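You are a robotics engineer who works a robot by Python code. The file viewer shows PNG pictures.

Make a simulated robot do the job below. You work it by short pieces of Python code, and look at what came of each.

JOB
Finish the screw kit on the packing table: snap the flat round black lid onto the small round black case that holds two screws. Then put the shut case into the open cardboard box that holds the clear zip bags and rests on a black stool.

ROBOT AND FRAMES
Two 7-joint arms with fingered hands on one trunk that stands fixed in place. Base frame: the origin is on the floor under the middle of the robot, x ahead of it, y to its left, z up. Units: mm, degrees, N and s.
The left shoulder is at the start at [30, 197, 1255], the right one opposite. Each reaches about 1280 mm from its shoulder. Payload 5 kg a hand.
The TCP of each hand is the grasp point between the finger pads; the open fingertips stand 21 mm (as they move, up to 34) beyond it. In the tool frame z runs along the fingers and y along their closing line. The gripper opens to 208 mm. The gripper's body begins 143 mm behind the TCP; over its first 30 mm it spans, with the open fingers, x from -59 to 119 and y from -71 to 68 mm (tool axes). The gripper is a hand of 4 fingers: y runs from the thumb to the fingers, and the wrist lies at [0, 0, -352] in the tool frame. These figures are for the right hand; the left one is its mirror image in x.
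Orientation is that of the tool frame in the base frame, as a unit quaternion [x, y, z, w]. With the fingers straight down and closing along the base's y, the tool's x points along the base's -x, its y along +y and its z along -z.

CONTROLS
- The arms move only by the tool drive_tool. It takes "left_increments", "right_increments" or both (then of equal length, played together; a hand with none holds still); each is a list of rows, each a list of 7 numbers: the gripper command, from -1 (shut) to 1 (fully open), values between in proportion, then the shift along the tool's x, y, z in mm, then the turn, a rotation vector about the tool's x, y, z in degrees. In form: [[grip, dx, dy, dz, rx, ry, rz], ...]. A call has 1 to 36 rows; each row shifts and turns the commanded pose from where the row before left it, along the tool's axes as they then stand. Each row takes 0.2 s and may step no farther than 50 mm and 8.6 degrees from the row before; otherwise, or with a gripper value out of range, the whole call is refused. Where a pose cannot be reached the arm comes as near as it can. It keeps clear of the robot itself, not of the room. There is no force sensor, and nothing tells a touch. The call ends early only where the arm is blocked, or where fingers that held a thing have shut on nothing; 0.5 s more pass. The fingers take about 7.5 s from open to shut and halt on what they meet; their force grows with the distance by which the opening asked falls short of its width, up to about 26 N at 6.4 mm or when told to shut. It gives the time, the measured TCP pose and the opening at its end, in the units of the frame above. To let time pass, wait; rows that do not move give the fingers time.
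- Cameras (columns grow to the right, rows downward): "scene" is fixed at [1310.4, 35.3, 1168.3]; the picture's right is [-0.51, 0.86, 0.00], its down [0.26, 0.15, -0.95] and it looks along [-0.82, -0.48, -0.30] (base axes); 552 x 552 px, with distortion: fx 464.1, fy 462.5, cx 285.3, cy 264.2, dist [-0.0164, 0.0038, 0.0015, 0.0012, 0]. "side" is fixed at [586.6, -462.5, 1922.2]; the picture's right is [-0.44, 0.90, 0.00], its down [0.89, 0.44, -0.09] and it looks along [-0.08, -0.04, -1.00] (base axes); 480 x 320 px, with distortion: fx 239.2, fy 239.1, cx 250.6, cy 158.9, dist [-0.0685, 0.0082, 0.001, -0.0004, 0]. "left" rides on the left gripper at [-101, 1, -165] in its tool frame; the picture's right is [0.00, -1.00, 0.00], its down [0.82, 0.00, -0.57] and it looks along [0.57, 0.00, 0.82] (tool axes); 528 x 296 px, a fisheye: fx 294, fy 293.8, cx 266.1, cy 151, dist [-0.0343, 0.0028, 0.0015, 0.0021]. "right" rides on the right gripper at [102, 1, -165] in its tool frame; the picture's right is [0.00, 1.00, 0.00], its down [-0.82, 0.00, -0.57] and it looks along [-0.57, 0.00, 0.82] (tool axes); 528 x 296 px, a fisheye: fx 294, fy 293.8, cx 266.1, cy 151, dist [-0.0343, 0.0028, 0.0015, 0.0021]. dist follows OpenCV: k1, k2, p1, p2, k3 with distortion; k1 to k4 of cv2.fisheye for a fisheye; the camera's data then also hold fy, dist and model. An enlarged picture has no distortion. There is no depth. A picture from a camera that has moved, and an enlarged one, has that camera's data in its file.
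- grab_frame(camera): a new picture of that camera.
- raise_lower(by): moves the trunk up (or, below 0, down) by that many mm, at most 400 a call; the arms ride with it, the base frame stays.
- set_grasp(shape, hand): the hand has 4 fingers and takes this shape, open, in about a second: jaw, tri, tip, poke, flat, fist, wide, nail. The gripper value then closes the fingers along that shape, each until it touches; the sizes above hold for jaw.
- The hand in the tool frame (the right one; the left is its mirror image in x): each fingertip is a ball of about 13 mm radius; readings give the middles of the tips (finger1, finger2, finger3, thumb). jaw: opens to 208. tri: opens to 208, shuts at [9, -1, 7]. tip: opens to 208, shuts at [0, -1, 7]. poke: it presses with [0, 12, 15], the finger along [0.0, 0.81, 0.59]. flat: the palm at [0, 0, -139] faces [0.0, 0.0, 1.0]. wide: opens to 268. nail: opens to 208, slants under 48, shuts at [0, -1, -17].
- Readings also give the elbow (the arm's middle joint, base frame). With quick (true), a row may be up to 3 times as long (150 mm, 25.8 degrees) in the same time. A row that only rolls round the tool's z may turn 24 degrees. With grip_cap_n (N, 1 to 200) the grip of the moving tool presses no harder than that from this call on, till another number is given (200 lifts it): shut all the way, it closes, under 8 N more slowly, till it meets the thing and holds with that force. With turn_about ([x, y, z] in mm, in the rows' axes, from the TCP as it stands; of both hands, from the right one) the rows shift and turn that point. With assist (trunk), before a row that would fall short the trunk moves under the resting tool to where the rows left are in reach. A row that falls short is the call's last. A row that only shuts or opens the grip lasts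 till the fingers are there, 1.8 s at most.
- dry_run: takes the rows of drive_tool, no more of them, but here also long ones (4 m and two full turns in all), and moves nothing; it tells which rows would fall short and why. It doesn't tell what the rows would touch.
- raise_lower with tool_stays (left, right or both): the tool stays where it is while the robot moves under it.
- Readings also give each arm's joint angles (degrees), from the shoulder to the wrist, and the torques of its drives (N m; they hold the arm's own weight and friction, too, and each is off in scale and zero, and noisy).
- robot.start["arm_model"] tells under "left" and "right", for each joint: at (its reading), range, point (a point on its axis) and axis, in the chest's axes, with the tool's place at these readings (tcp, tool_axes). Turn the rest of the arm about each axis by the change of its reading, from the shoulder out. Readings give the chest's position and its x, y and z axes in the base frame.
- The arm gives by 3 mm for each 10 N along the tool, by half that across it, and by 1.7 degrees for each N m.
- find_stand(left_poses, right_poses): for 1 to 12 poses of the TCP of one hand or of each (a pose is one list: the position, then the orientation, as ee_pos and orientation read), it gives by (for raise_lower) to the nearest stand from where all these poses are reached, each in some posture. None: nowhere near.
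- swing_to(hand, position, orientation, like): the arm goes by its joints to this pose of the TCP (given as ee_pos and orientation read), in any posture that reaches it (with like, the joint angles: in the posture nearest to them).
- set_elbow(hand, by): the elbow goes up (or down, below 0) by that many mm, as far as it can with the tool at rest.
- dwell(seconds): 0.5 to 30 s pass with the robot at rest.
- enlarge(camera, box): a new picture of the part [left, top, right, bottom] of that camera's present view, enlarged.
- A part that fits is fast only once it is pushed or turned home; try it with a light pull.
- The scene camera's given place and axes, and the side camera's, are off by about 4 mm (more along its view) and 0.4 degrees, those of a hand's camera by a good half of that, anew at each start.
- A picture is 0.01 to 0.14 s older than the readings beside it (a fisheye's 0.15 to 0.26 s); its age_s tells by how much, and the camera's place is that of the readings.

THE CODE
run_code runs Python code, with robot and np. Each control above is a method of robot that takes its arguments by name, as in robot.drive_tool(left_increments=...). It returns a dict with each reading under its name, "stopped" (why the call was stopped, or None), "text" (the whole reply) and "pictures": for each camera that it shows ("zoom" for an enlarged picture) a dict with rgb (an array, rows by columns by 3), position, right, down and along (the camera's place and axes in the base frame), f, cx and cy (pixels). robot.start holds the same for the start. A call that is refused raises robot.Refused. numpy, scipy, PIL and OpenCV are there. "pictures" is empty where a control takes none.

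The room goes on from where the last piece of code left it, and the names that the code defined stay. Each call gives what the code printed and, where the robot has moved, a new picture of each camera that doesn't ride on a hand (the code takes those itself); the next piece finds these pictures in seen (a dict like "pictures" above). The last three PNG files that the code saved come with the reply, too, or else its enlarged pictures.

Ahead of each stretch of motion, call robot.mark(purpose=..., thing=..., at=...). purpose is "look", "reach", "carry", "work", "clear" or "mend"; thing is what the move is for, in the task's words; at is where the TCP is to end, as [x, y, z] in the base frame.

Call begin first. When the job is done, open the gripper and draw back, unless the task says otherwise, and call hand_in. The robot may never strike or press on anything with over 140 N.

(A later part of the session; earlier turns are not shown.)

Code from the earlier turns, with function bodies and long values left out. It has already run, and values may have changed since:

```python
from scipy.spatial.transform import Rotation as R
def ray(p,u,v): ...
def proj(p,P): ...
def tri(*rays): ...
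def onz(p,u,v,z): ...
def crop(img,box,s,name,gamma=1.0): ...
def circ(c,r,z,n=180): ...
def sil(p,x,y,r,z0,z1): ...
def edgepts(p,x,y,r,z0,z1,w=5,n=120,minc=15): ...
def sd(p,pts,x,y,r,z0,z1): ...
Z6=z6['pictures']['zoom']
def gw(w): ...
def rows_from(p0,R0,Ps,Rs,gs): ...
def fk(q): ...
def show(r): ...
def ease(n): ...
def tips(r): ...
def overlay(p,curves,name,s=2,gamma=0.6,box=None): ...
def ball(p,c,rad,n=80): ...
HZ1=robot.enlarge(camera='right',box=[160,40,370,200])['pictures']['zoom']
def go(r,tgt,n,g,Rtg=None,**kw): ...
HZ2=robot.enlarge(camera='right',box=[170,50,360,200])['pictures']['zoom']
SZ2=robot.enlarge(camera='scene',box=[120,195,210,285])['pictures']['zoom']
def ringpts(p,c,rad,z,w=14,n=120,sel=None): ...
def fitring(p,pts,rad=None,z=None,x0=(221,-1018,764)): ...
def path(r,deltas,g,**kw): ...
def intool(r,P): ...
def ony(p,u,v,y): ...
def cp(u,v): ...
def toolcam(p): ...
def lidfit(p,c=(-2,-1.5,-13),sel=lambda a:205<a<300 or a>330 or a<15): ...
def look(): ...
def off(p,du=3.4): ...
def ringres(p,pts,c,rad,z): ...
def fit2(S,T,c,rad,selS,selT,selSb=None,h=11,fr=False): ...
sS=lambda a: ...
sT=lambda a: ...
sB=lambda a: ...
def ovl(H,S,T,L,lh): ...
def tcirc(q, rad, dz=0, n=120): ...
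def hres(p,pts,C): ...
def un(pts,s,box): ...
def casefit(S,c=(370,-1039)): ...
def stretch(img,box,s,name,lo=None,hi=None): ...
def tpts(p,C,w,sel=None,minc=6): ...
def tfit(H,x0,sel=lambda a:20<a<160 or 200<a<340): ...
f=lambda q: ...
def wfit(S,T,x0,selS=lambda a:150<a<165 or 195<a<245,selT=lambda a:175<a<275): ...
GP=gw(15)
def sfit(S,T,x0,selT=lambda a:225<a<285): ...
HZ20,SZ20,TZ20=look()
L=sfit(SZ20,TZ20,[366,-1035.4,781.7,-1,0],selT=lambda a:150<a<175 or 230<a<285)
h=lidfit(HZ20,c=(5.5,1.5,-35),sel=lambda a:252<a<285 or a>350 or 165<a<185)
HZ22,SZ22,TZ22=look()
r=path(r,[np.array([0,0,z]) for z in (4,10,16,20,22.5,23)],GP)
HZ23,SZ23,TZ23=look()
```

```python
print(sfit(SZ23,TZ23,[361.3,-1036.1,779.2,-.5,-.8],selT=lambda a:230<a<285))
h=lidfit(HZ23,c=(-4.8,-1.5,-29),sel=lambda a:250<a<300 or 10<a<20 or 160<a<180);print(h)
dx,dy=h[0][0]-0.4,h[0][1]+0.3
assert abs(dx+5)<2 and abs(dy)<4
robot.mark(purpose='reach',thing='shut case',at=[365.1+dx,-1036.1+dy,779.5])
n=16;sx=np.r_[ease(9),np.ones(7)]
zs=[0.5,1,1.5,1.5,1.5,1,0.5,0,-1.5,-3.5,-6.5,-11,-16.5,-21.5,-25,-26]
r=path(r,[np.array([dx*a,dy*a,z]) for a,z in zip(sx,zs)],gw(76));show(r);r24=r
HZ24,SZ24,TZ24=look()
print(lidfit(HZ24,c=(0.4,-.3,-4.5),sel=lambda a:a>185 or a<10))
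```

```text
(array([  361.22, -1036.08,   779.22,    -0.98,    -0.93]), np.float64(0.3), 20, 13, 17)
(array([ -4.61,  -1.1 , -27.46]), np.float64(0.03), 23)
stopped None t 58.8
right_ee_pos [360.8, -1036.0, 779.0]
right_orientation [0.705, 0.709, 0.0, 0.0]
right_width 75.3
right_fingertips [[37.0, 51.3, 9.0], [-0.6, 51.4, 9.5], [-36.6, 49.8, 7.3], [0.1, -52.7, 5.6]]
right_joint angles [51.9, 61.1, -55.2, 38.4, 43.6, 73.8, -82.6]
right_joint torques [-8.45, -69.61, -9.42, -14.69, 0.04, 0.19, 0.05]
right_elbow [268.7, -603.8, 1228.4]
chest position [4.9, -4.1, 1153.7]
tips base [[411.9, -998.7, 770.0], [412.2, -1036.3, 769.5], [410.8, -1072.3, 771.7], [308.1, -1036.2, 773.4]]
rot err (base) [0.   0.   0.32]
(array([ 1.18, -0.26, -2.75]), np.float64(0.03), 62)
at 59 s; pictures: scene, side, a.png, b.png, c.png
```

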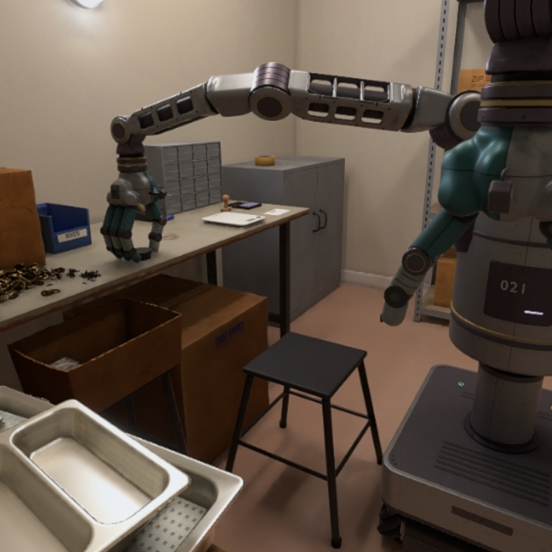

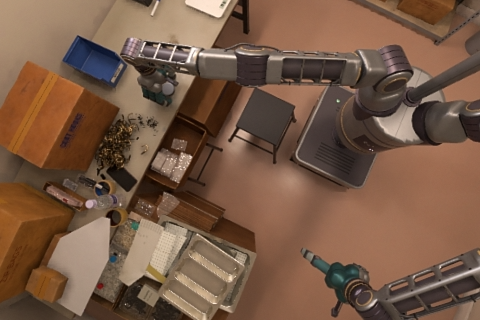

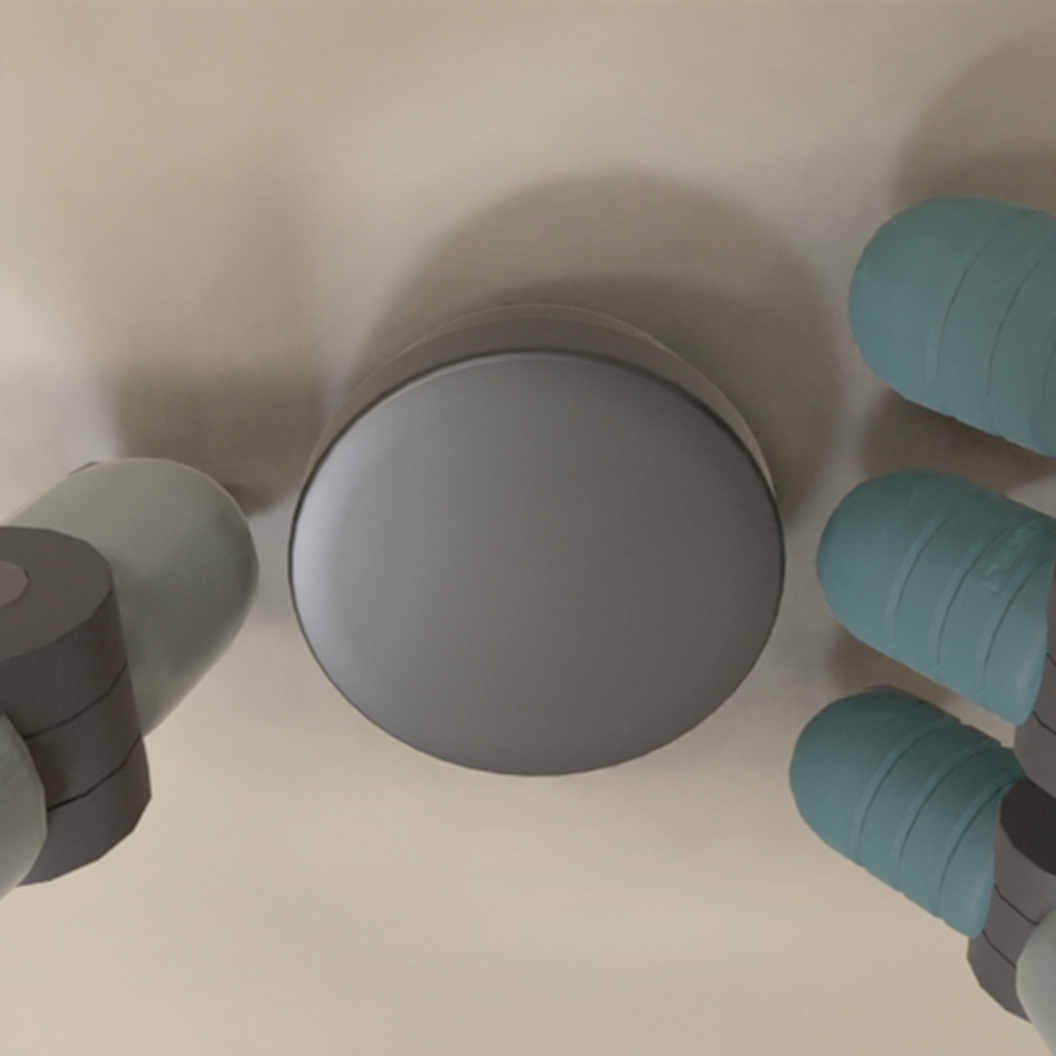

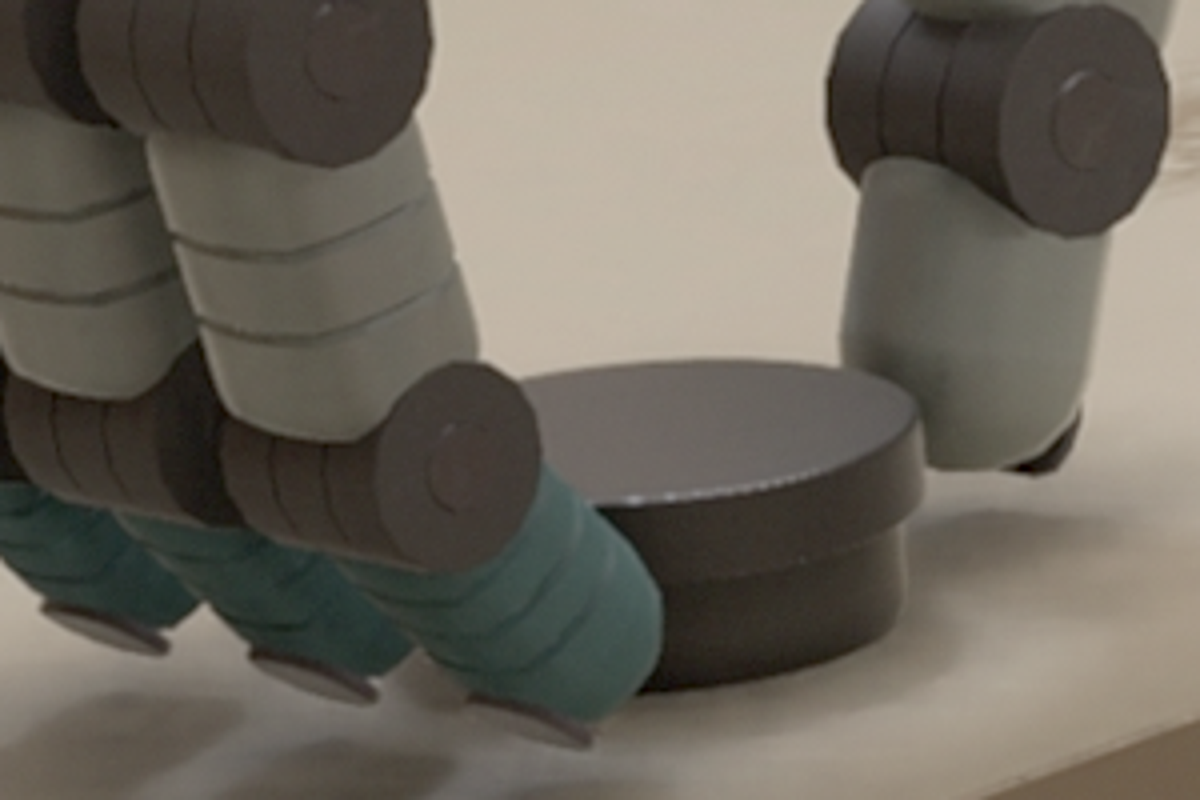

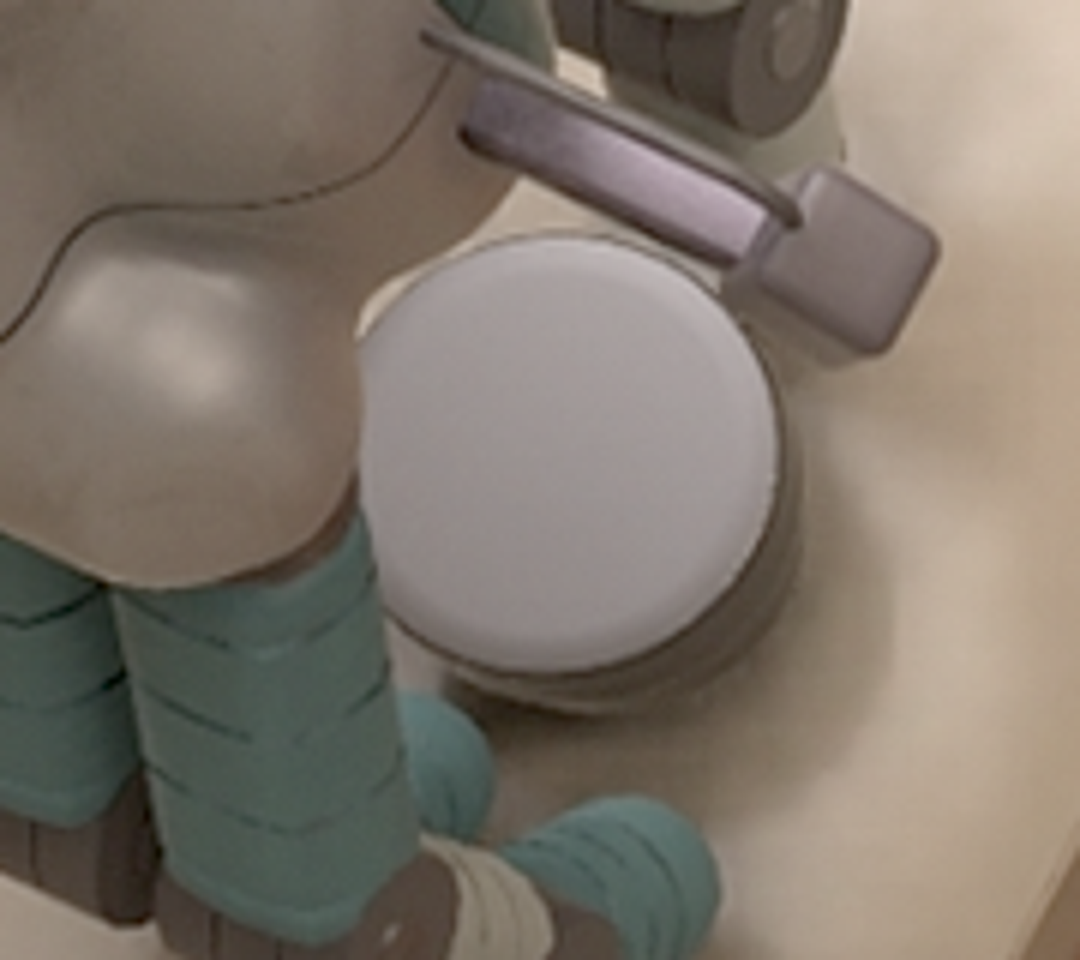

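```python
robot.mark(purpose='work',thing='shut case',at=[361,-1036,792])
G=gw(54)
r=path(r,[np.array([0.3,0,z]) for z in (1.2,1.2,1.2,3,7,11,13)],G,grip_cap_n=12);show(r);r25=r
HZ25,SZ25,TZ25=look()
print(lidfit(HZ25,c=(0.8,-.3,-4),sel=lambda a:200<a<340))
```

```text
stopped None t 60.7
right_ee_pos [360.9, -1036.9, 792.7]
right_orientation [0.704, 0.71, -0.001, 0.001]
right_width 55.7
right_fingertips [[36.9, 36.9, 7.6], [0.0, 47.6, 8.9], [-36.9, 35.8, 7.2], [-0.6, -41.9, 5.5]]
right_joint angles [51.6, 60.2, -55.2, 38.3, 43.1, 74.5, -82.4]
right_joint torques [-8.56, -68.07, -9.08, -14.28, 0.01, 0.26, 0.03]
right_elbow [266.7, -606.6, 1235.3]
chest position [5.0, -4.1, 1153.7]
tips base [[397.5, -999.7, 785.0], [408.5, -1036.5, 783.8], [397.0, -1073.5, 785.6], [319.0, -1037.9, 787.2]]
rot err (base) [-0.16  0.    0.49]
(array([ 4.61, -0.52, -2.61]), np.float64(0.2), 43)
at 61 s; pictures: scene, side, a.png, b.png, c.png
```

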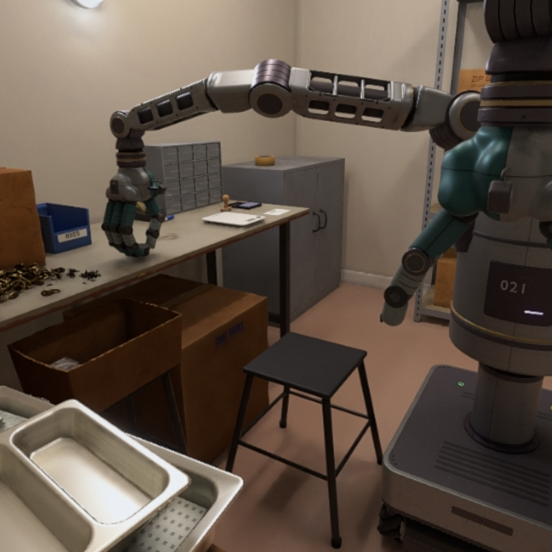

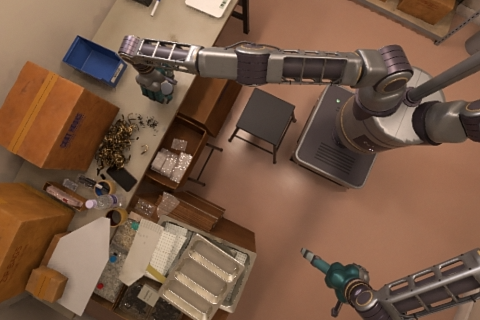

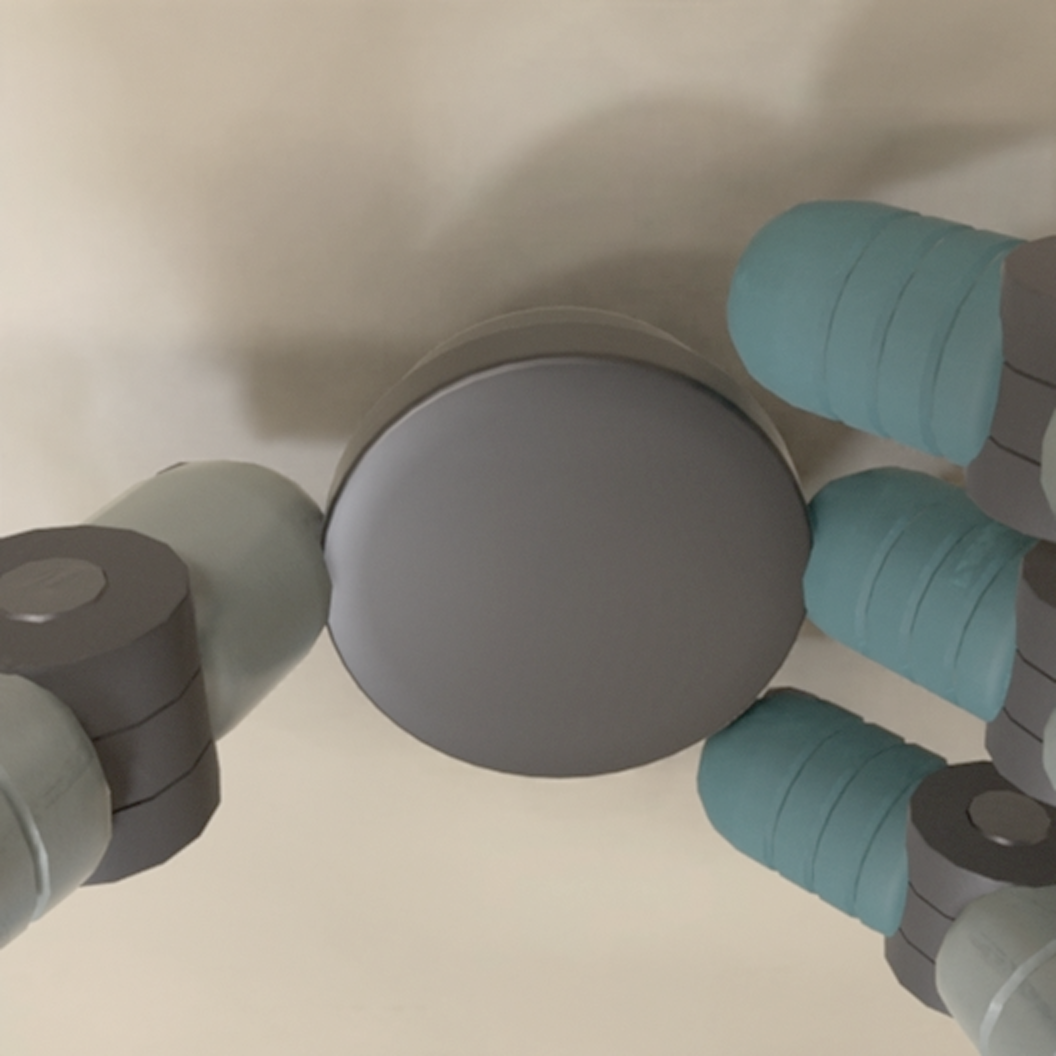

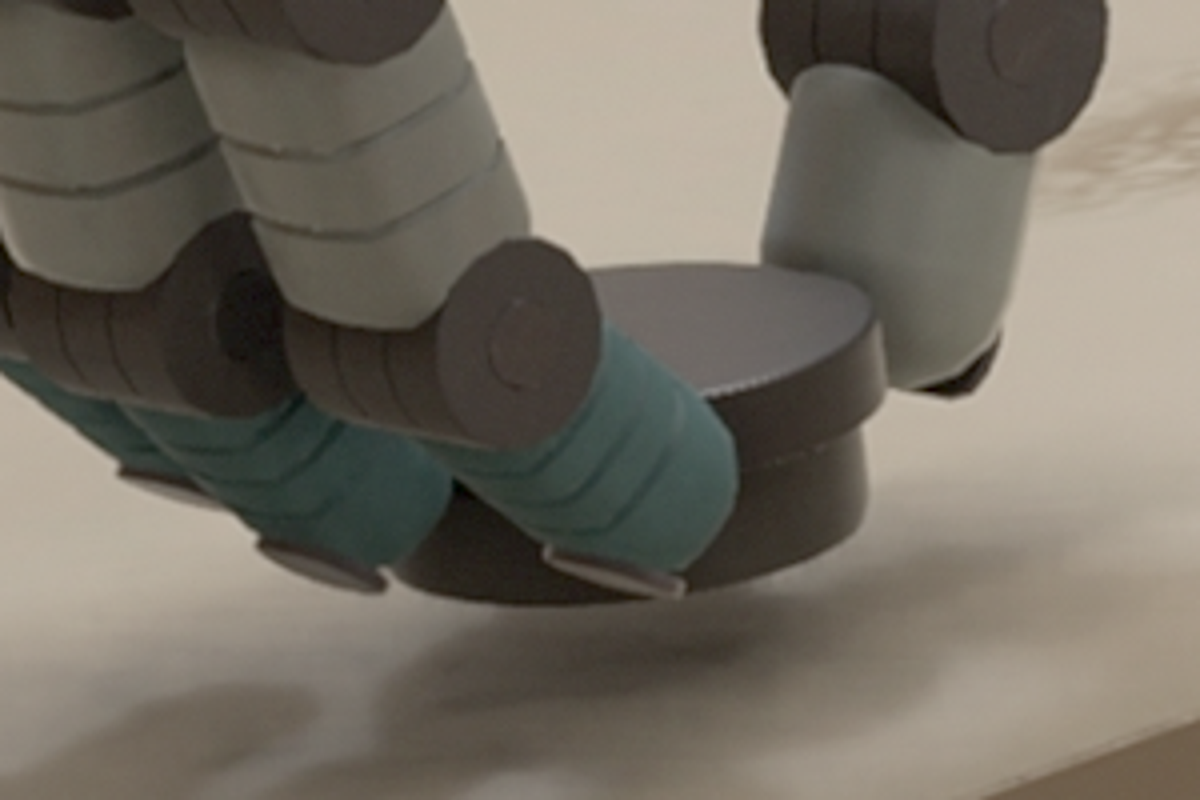

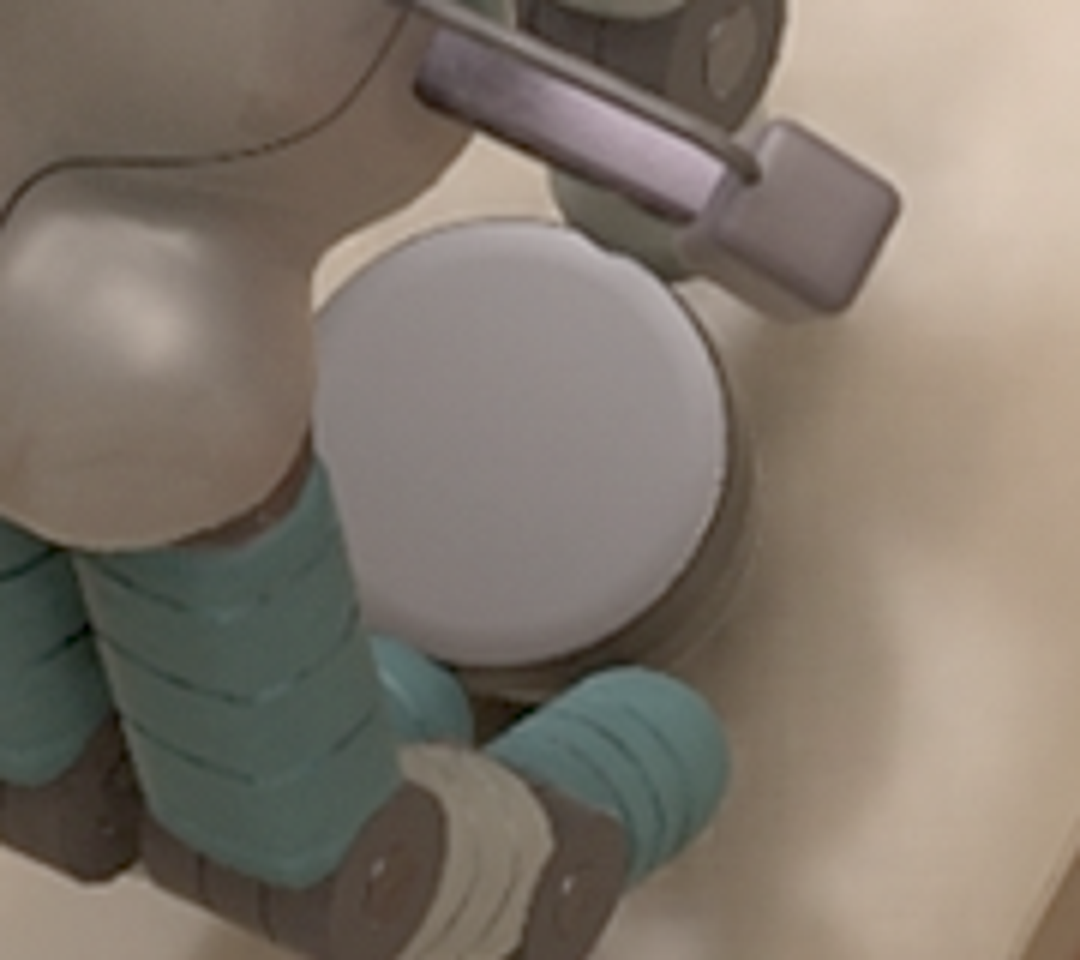

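```python
S=off(SZ2)
for nm,u,v,y in (('thumb knuckle centre',943,243,-1018+20),('thumb knuckle edge',982,243,-1018+20),('thumb j2 edge',929,432,-1018+15),('f1 knuckle edge (inner)',627,385,-981+14),('f1 knuckle centre',589,392,-981+14),('f1 distal centre',638,590,-981+13),('f1 distal inner',669,585,-981+13),('f3 knuckle outer',257,350,-1055-14)):
    print(nm,(ony(S,u/2,v/2,y)-[223,-1018,775.3]).round(0))
SB=robot.enlarge(camera='scene',box=[70,100,240,270])['pictures']['zoom']
tcp=np.array([361.5,-1036.3,793.5])
cs=[]
for z in (100,150,200,250,300):
    cs.append((np.array([tcp+[x,63,z] for x in np.linspace(-80,80,33)]+[tcp+[80,y,z] for y in np.linspace(-63,63,27)]),(255,0,0)))
overlay(off(SB),cs,'a.png')
TB=robot.enlarge(camera='side',box=[140,112,220,172])['pictures']['zoom']
gr=[(np.array([[x,y,510] for x in np.arange(460,700,5.)]),(255,0,0)) for y in (-950,-900,-850)]+[(np.array([[x,y,510] for y in np.arange(-1020,-800,5.)]),(0,255,0)) for x in (500,550,600,650)]
overlay(TB,gr,'b.png',s=3)
```

```text
thumb knuckle centre [-84.  20.  79.]
thumb knuckle edge [-100.   20.   76.]
thumb j2 edge [-79.  15.  26.]
f1 knuckle edge (inner) [72. 51. 74.]
f1 knuckle centre [85. 51. 74.]
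f1 distal centre [73. 50. 20.]
f1 distal inner [62. 50. 19.]
f3 knuckle outer [ 98. -51.  76.]
at 61 s; pictures: a.png, b.png
```

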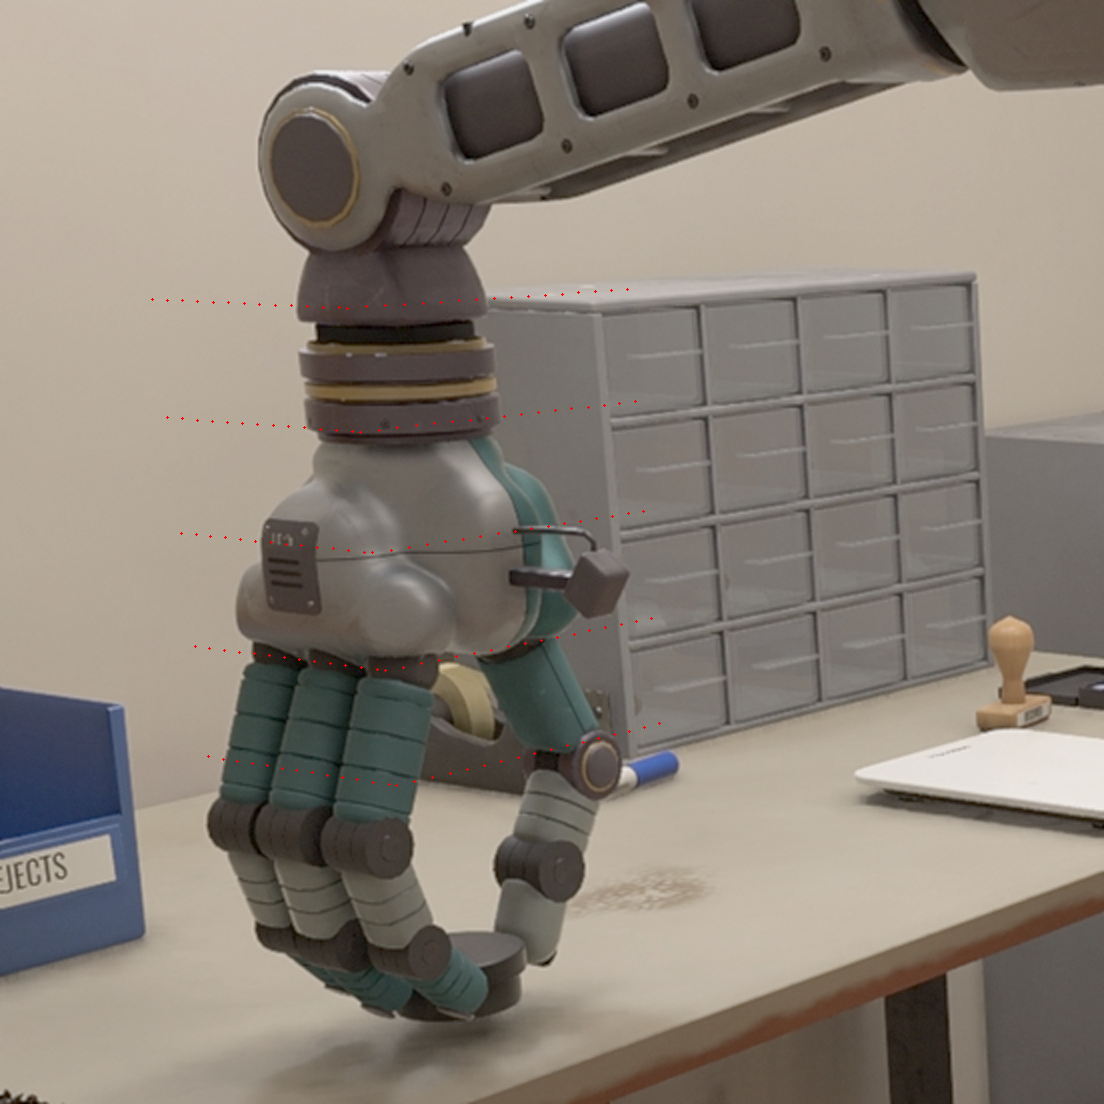

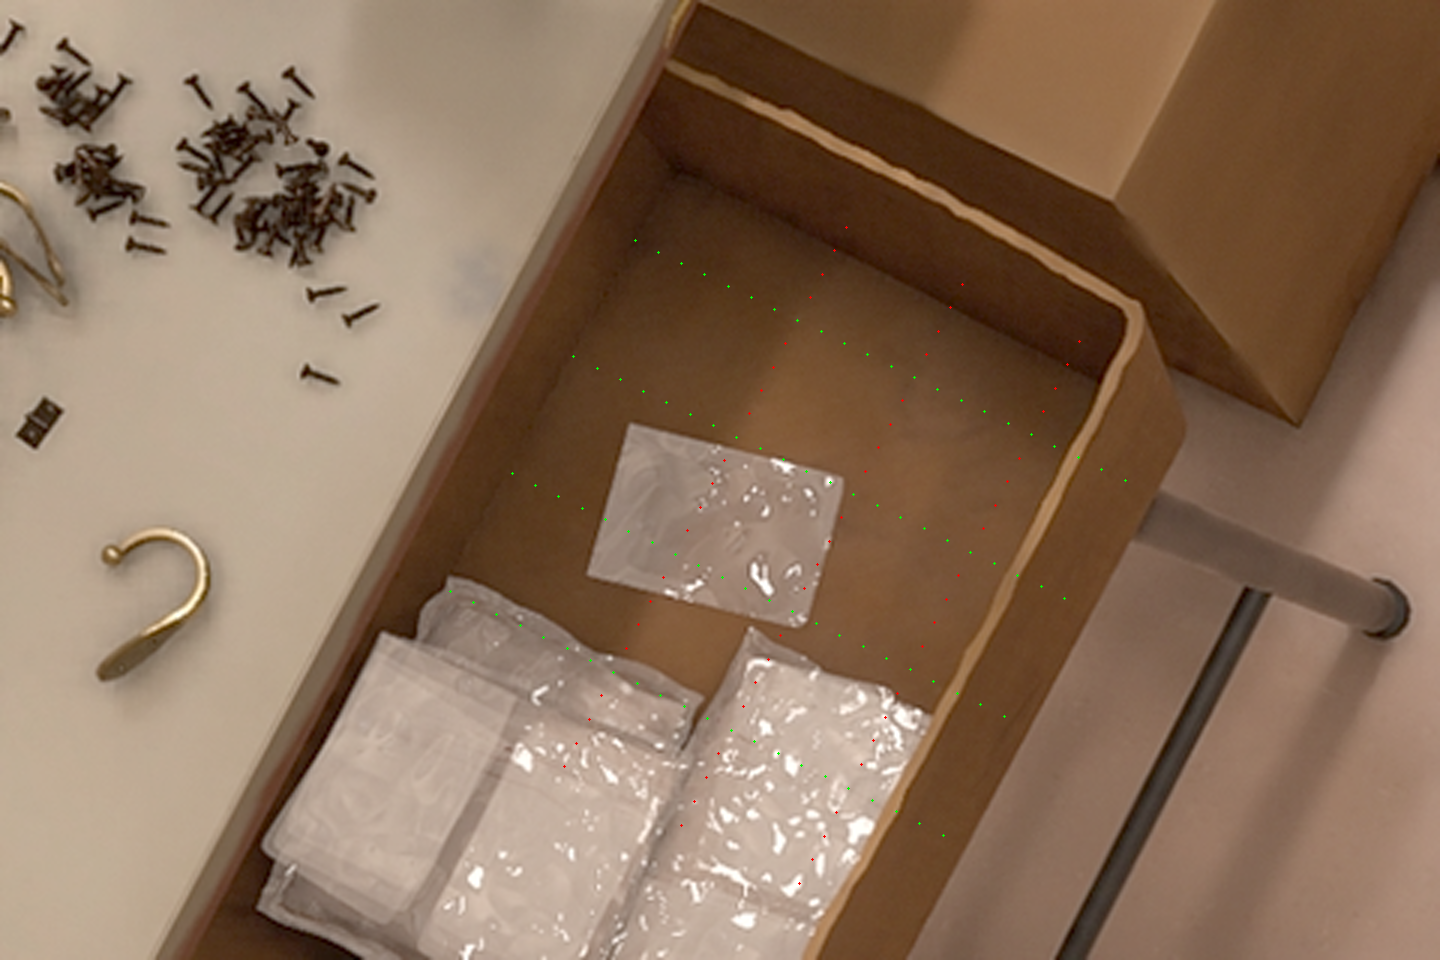

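```python
print('table edge',onz(HZ2,264,16,749),onz(HZ1,264,17,749))
print('near rim inner',[onz(TB,u/3,v/3,652).round(0).tolist() for u,v in ((1122,335),(1048,490),(985,615),(915,745),(810,945))])
print('end rim inner',[onz(TB,u/3,v/3,652).round(0).tolist() for u,v in ((780,122),(900,182),(1000,240),(1100,298))])
robot.mark(purpose='carry',thing='shut case',at=[562,-873,536])
from scipy.interpolate import PchipInterpolator
p=np.array(r['right_ee_pos'])
W=np.array([p,[375,-1018,810],[425,-955,820],[490,-897,815],[540,-876,790],[559,-873,745],[562,-873,700]])
L_=np.r_[0,np.cumsum(np.linalg.norm(np.diff(W,axis=0),axis=1))]
n=17;Ps=PchipInterpolator(L_,W)(ease(n)*L_[-1])
Rm=R.from_quat(r['right_orientation'])
rows=rows_from(p,Rm,Ps,[Rm]*n,[G]*n)
d=robot.dry_run(right_increments=rows+[[G,0,5,170,0,0,0]]);print(d['text'])
if 'every row is in reach' in d['text']:
    r=robot.drive_tool(right_increments=rows);show(r);r26=r
    H26=robot.grab_frame(camera='right')['pictures']['right'];overlay(H26,[],'a.png',s=3)
    HZ26=robot.enlarge(camera='right',box=[160,0,380,150])['pictures']['zoom'];overlay(HZ26,[],'b.png')
    SZ26=robot.enlarge(camera='scene',box=[20,190,210,380])['pictures']['zoom'];overlay(SZ26,[],'c.png')
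```

```text
table edge [ 220.21833109 -954.78319577  749.        ] [ 221.59581491 -954.15139111  749.        ]
near rim inner [[465.0, -798.0, 652.0], [523.0, -797.0, 652.0], [571.0, -796.0, 652.0], [621.0, -797.0, 652.0], [697.0, -798.0, 652.0]]
end rim inner [[450.0, -938.0, 652.0], [451.0, -891.0, 652.0], [454.0, -851.0, 652.0], [457.0, -811.0, 652.0]]
every row is in reach
right fingertips at the last pose, as now bent (base frame): [[604.0, -836.0, 523.0], [615.0, -873.0, 521.0], [604.0, -910.0, 523.0], [525.0, -874.0, 525.0]]
stopped None t 64.6
right_ee_pos [562.5, -873.4, 699.8]
right_orientation [0.707, 0.708, 0.002, -0.002]
right_width 56.0
right_fingertips [[36.9, 36.9, 7.6], [-0.7, 46.0, 9.2], [-37.0, 36.6, 6.4], [0.3, -42.3, 5.5]]
right_joint angles [30.1, 65.5, -57.3, 53.1, 44.4, 62.6, -71.2]
right_joint torques [-13.35, -65.26, -11.36, -13.95, 0.1, 0.15, 0.03]
right_elbow [394.7, -493.8, 1234.8]
chest position [4.7, -3.3, 1152.2]
tips base [[599.3, -836.4, 692.4], [608.5, -874.0, 690.6], [599.2, -910.3, 693.2], [520.2, -873.1, 694.3]]
rot err (base) [0.32 0.   0.08]
at 65 s; pictures: scene, side, a.png, b.png, c.png
```

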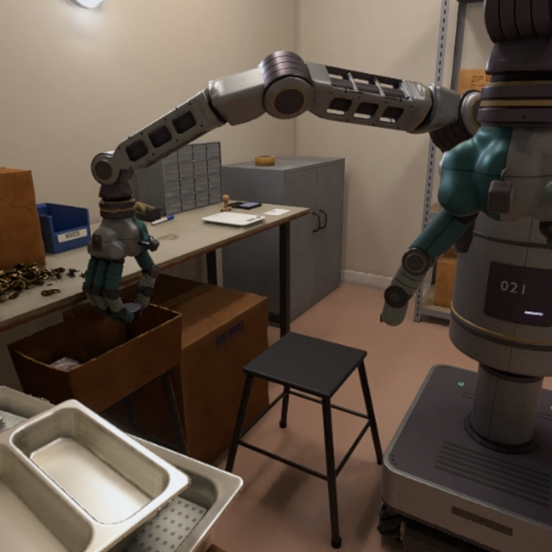

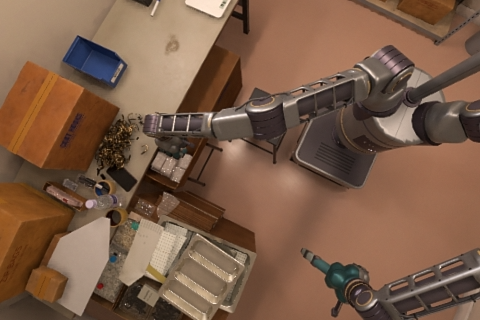

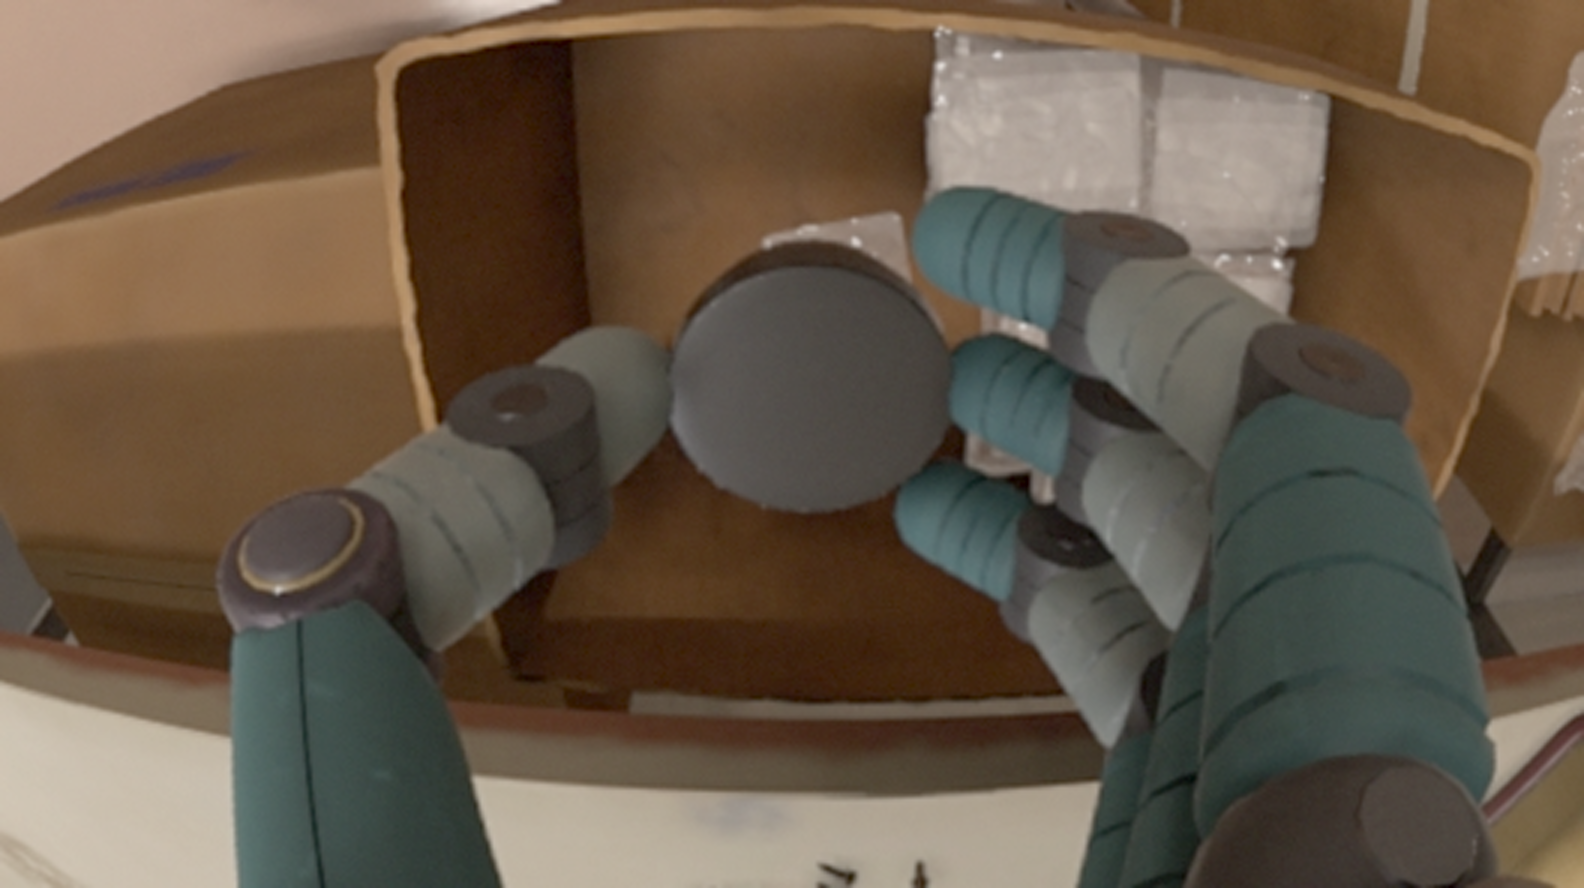

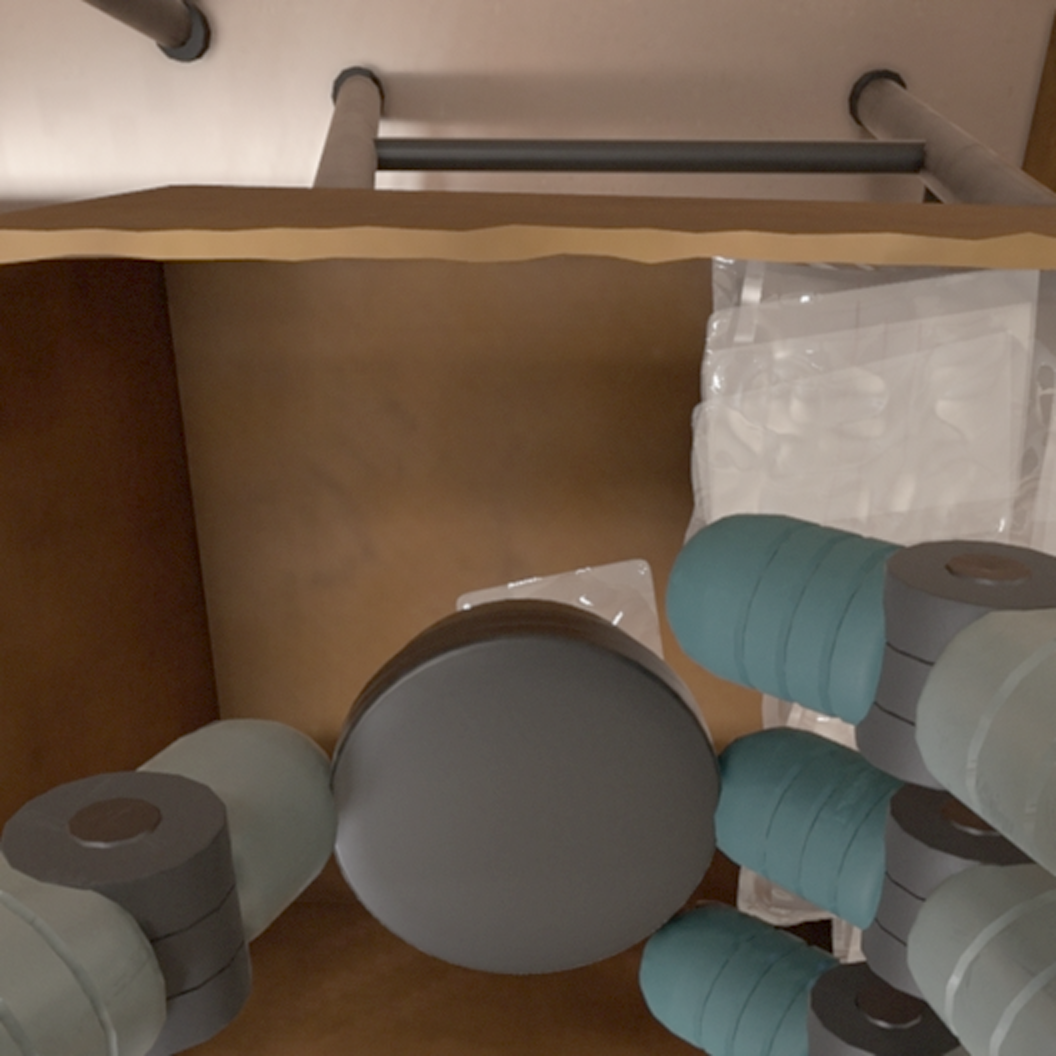

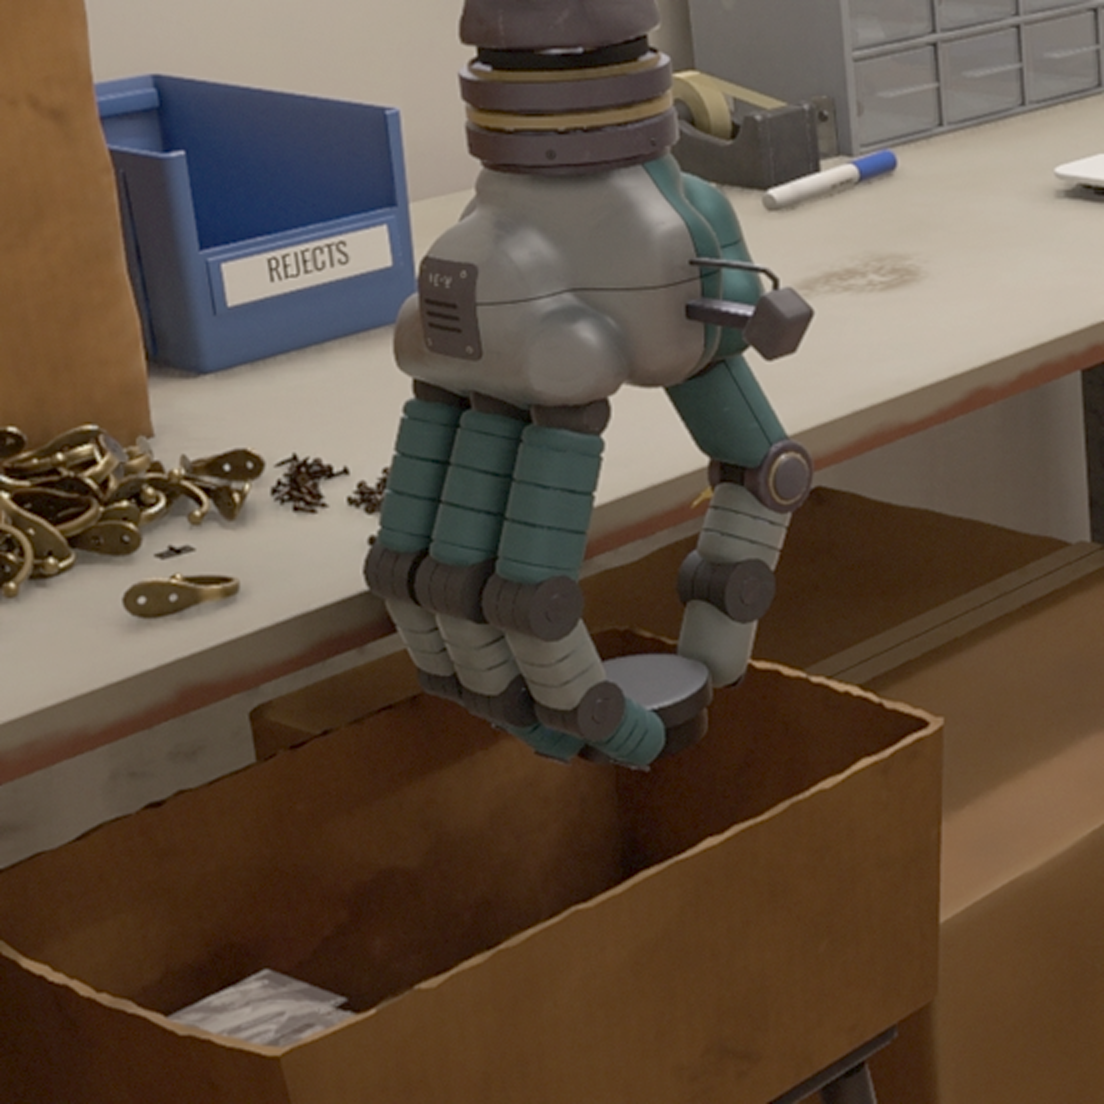

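```python
print('flat bag c1',tri(ray(HZ26,648/2,559/2),ray(Z6,644/2,318/2)), tri(ray(HZ26,648/2,559/2),ray(TB,806/3,627/3)))
print('flat bag c2',tri(ray(HZ26,457/2,596/2),ray(TB,844/3,478/3)))
print('floor/end wall',[onz(HZ26,u/2,v/2,508).round(0).tolist() for u,v in ((163,265),(190,490),(218,715))])
print('bag edge',[onz(HZ26,u/2,v/2,520).round(0).tolist() for u,v in ((712,270),(703,370),(693,420),(688,530))])
print('rim end inner',[onz(H26,u/3,v/3,652).round(0).tolist() for u,v in ((399,100),(403,200),(415,320),(436,420))])
print('rim near inner',[onz(HZ26,u/2,v/2,652).round(0).tolist() for u,v in ((100,258),(500,260),(900,267))])
print('table edge',[onz(H26,u/3,v/3,752).round(0).tolist() for u,v in ((500,778),(800,793),(1080,788))])
print('rim corner',tri(ray(H26,380/3,55/3),ray(off(SZ26),942/2,719/2)))
print('thumb knuckle',ony(H26,218/3,570/3,-873.4+15))
```

```text
flat bag c1 (array([ 605.21118469, -894.00646606,  509.73048662]), [0.37541444297934623, 0.37541444297891075]) (array([ 602.7079285 , -886.15776568,  531.74387221]), [0.6621161121177903, 0.6621161121174329])
flat bag c2 (array([ 546.93608431, -904.51768823,  513.49858798]), [0.4718473536176597, 0.4718473536176531])
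floor/end wall [[471.0, -816.0, 508.0], [469.0, -874.0, 508.0], [468.0, -947.0, 508.0]]
bag edge [[615.0, -815.0, 520.0], [615.0, -839.0, 520.0], [614.0, -852.0, 520.0], [615.0, -882.0, 520.0]]
rim end inner [[460.0, -809.0, 652.0], [457.0, -837.0, 652.0], [453.0, -873.0, 652.0], [453.0, -907.0, 652.0]]
rim near inner [[498.0, -797.0, 652.0], [561.0, -797.0, 652.0], [625.0, -798.0, 652.0]]
table edge [[492.0, -943.0, 752.0], [563.0, -944.0, 752.0], [630.0, -947.0, 752.0]]
rim corner (array([ 455.51984377, -794.07629183,  655.85473836]), [2.709471332195087, 2.709471332194671])
thumb knuckle [ 464.98373893 -858.4         774.09027246]
at 65 s; pictures: none, as the robot has not moved
```

```python
robot.mark(purpose='carry',thing='shut case',at=[564,-866,535])
n=11;s=ease(n);sx=np.r_[ease(4),np.ones(n-4)]
r=path(r,[np.array([1.5*a,7*a,-150*b]) for a,b in zip(sx,s)],G);show(r);r27=r
H27=robot.grab_frame(camera='right')['pictures']['right'];overlay(H27,[],'a.png',s=3)
SZ27=robot.enlarge(camera='scene',box=[20,220,210,410])['pictures']['zoom'];overlay(SZ27,[],'c.png')
```

```text
stopped None t 67.3
right_ee_pos [564.2, -867.4, 550.4]
right_orientation [0.706, 0.709, 0.0, 0.002]
right_width 56.4
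right_fingertips [[36.9, 36.9, 7.6], [-0.7, 46.0, 9.2], [-37.0, 36.6, 6.4], [0.8, -43.2, 5.1]]
right_joint angles [36.8, 77.5, -53.4, 43.2, 46.6, 56.9, -68.7]
right_joint torques [-13.38, -66.07, -9.57, -12.93, 0.07, 0.15, 0.04]
right_elbow [388.0, -517.6, 1122.4]
chest position [5.0, -2.7, 1152.4]
tips base [[601.0, -830.4, 542.8], [610.2, -867.9, 541.3], [601.0, -904.3, 544.2], [521.0, -866.8, 545.2]]
rot err (base) [-0.16 -0.16  0.24]
at 67 s; pictures: scene, side, a.png, c.png
```

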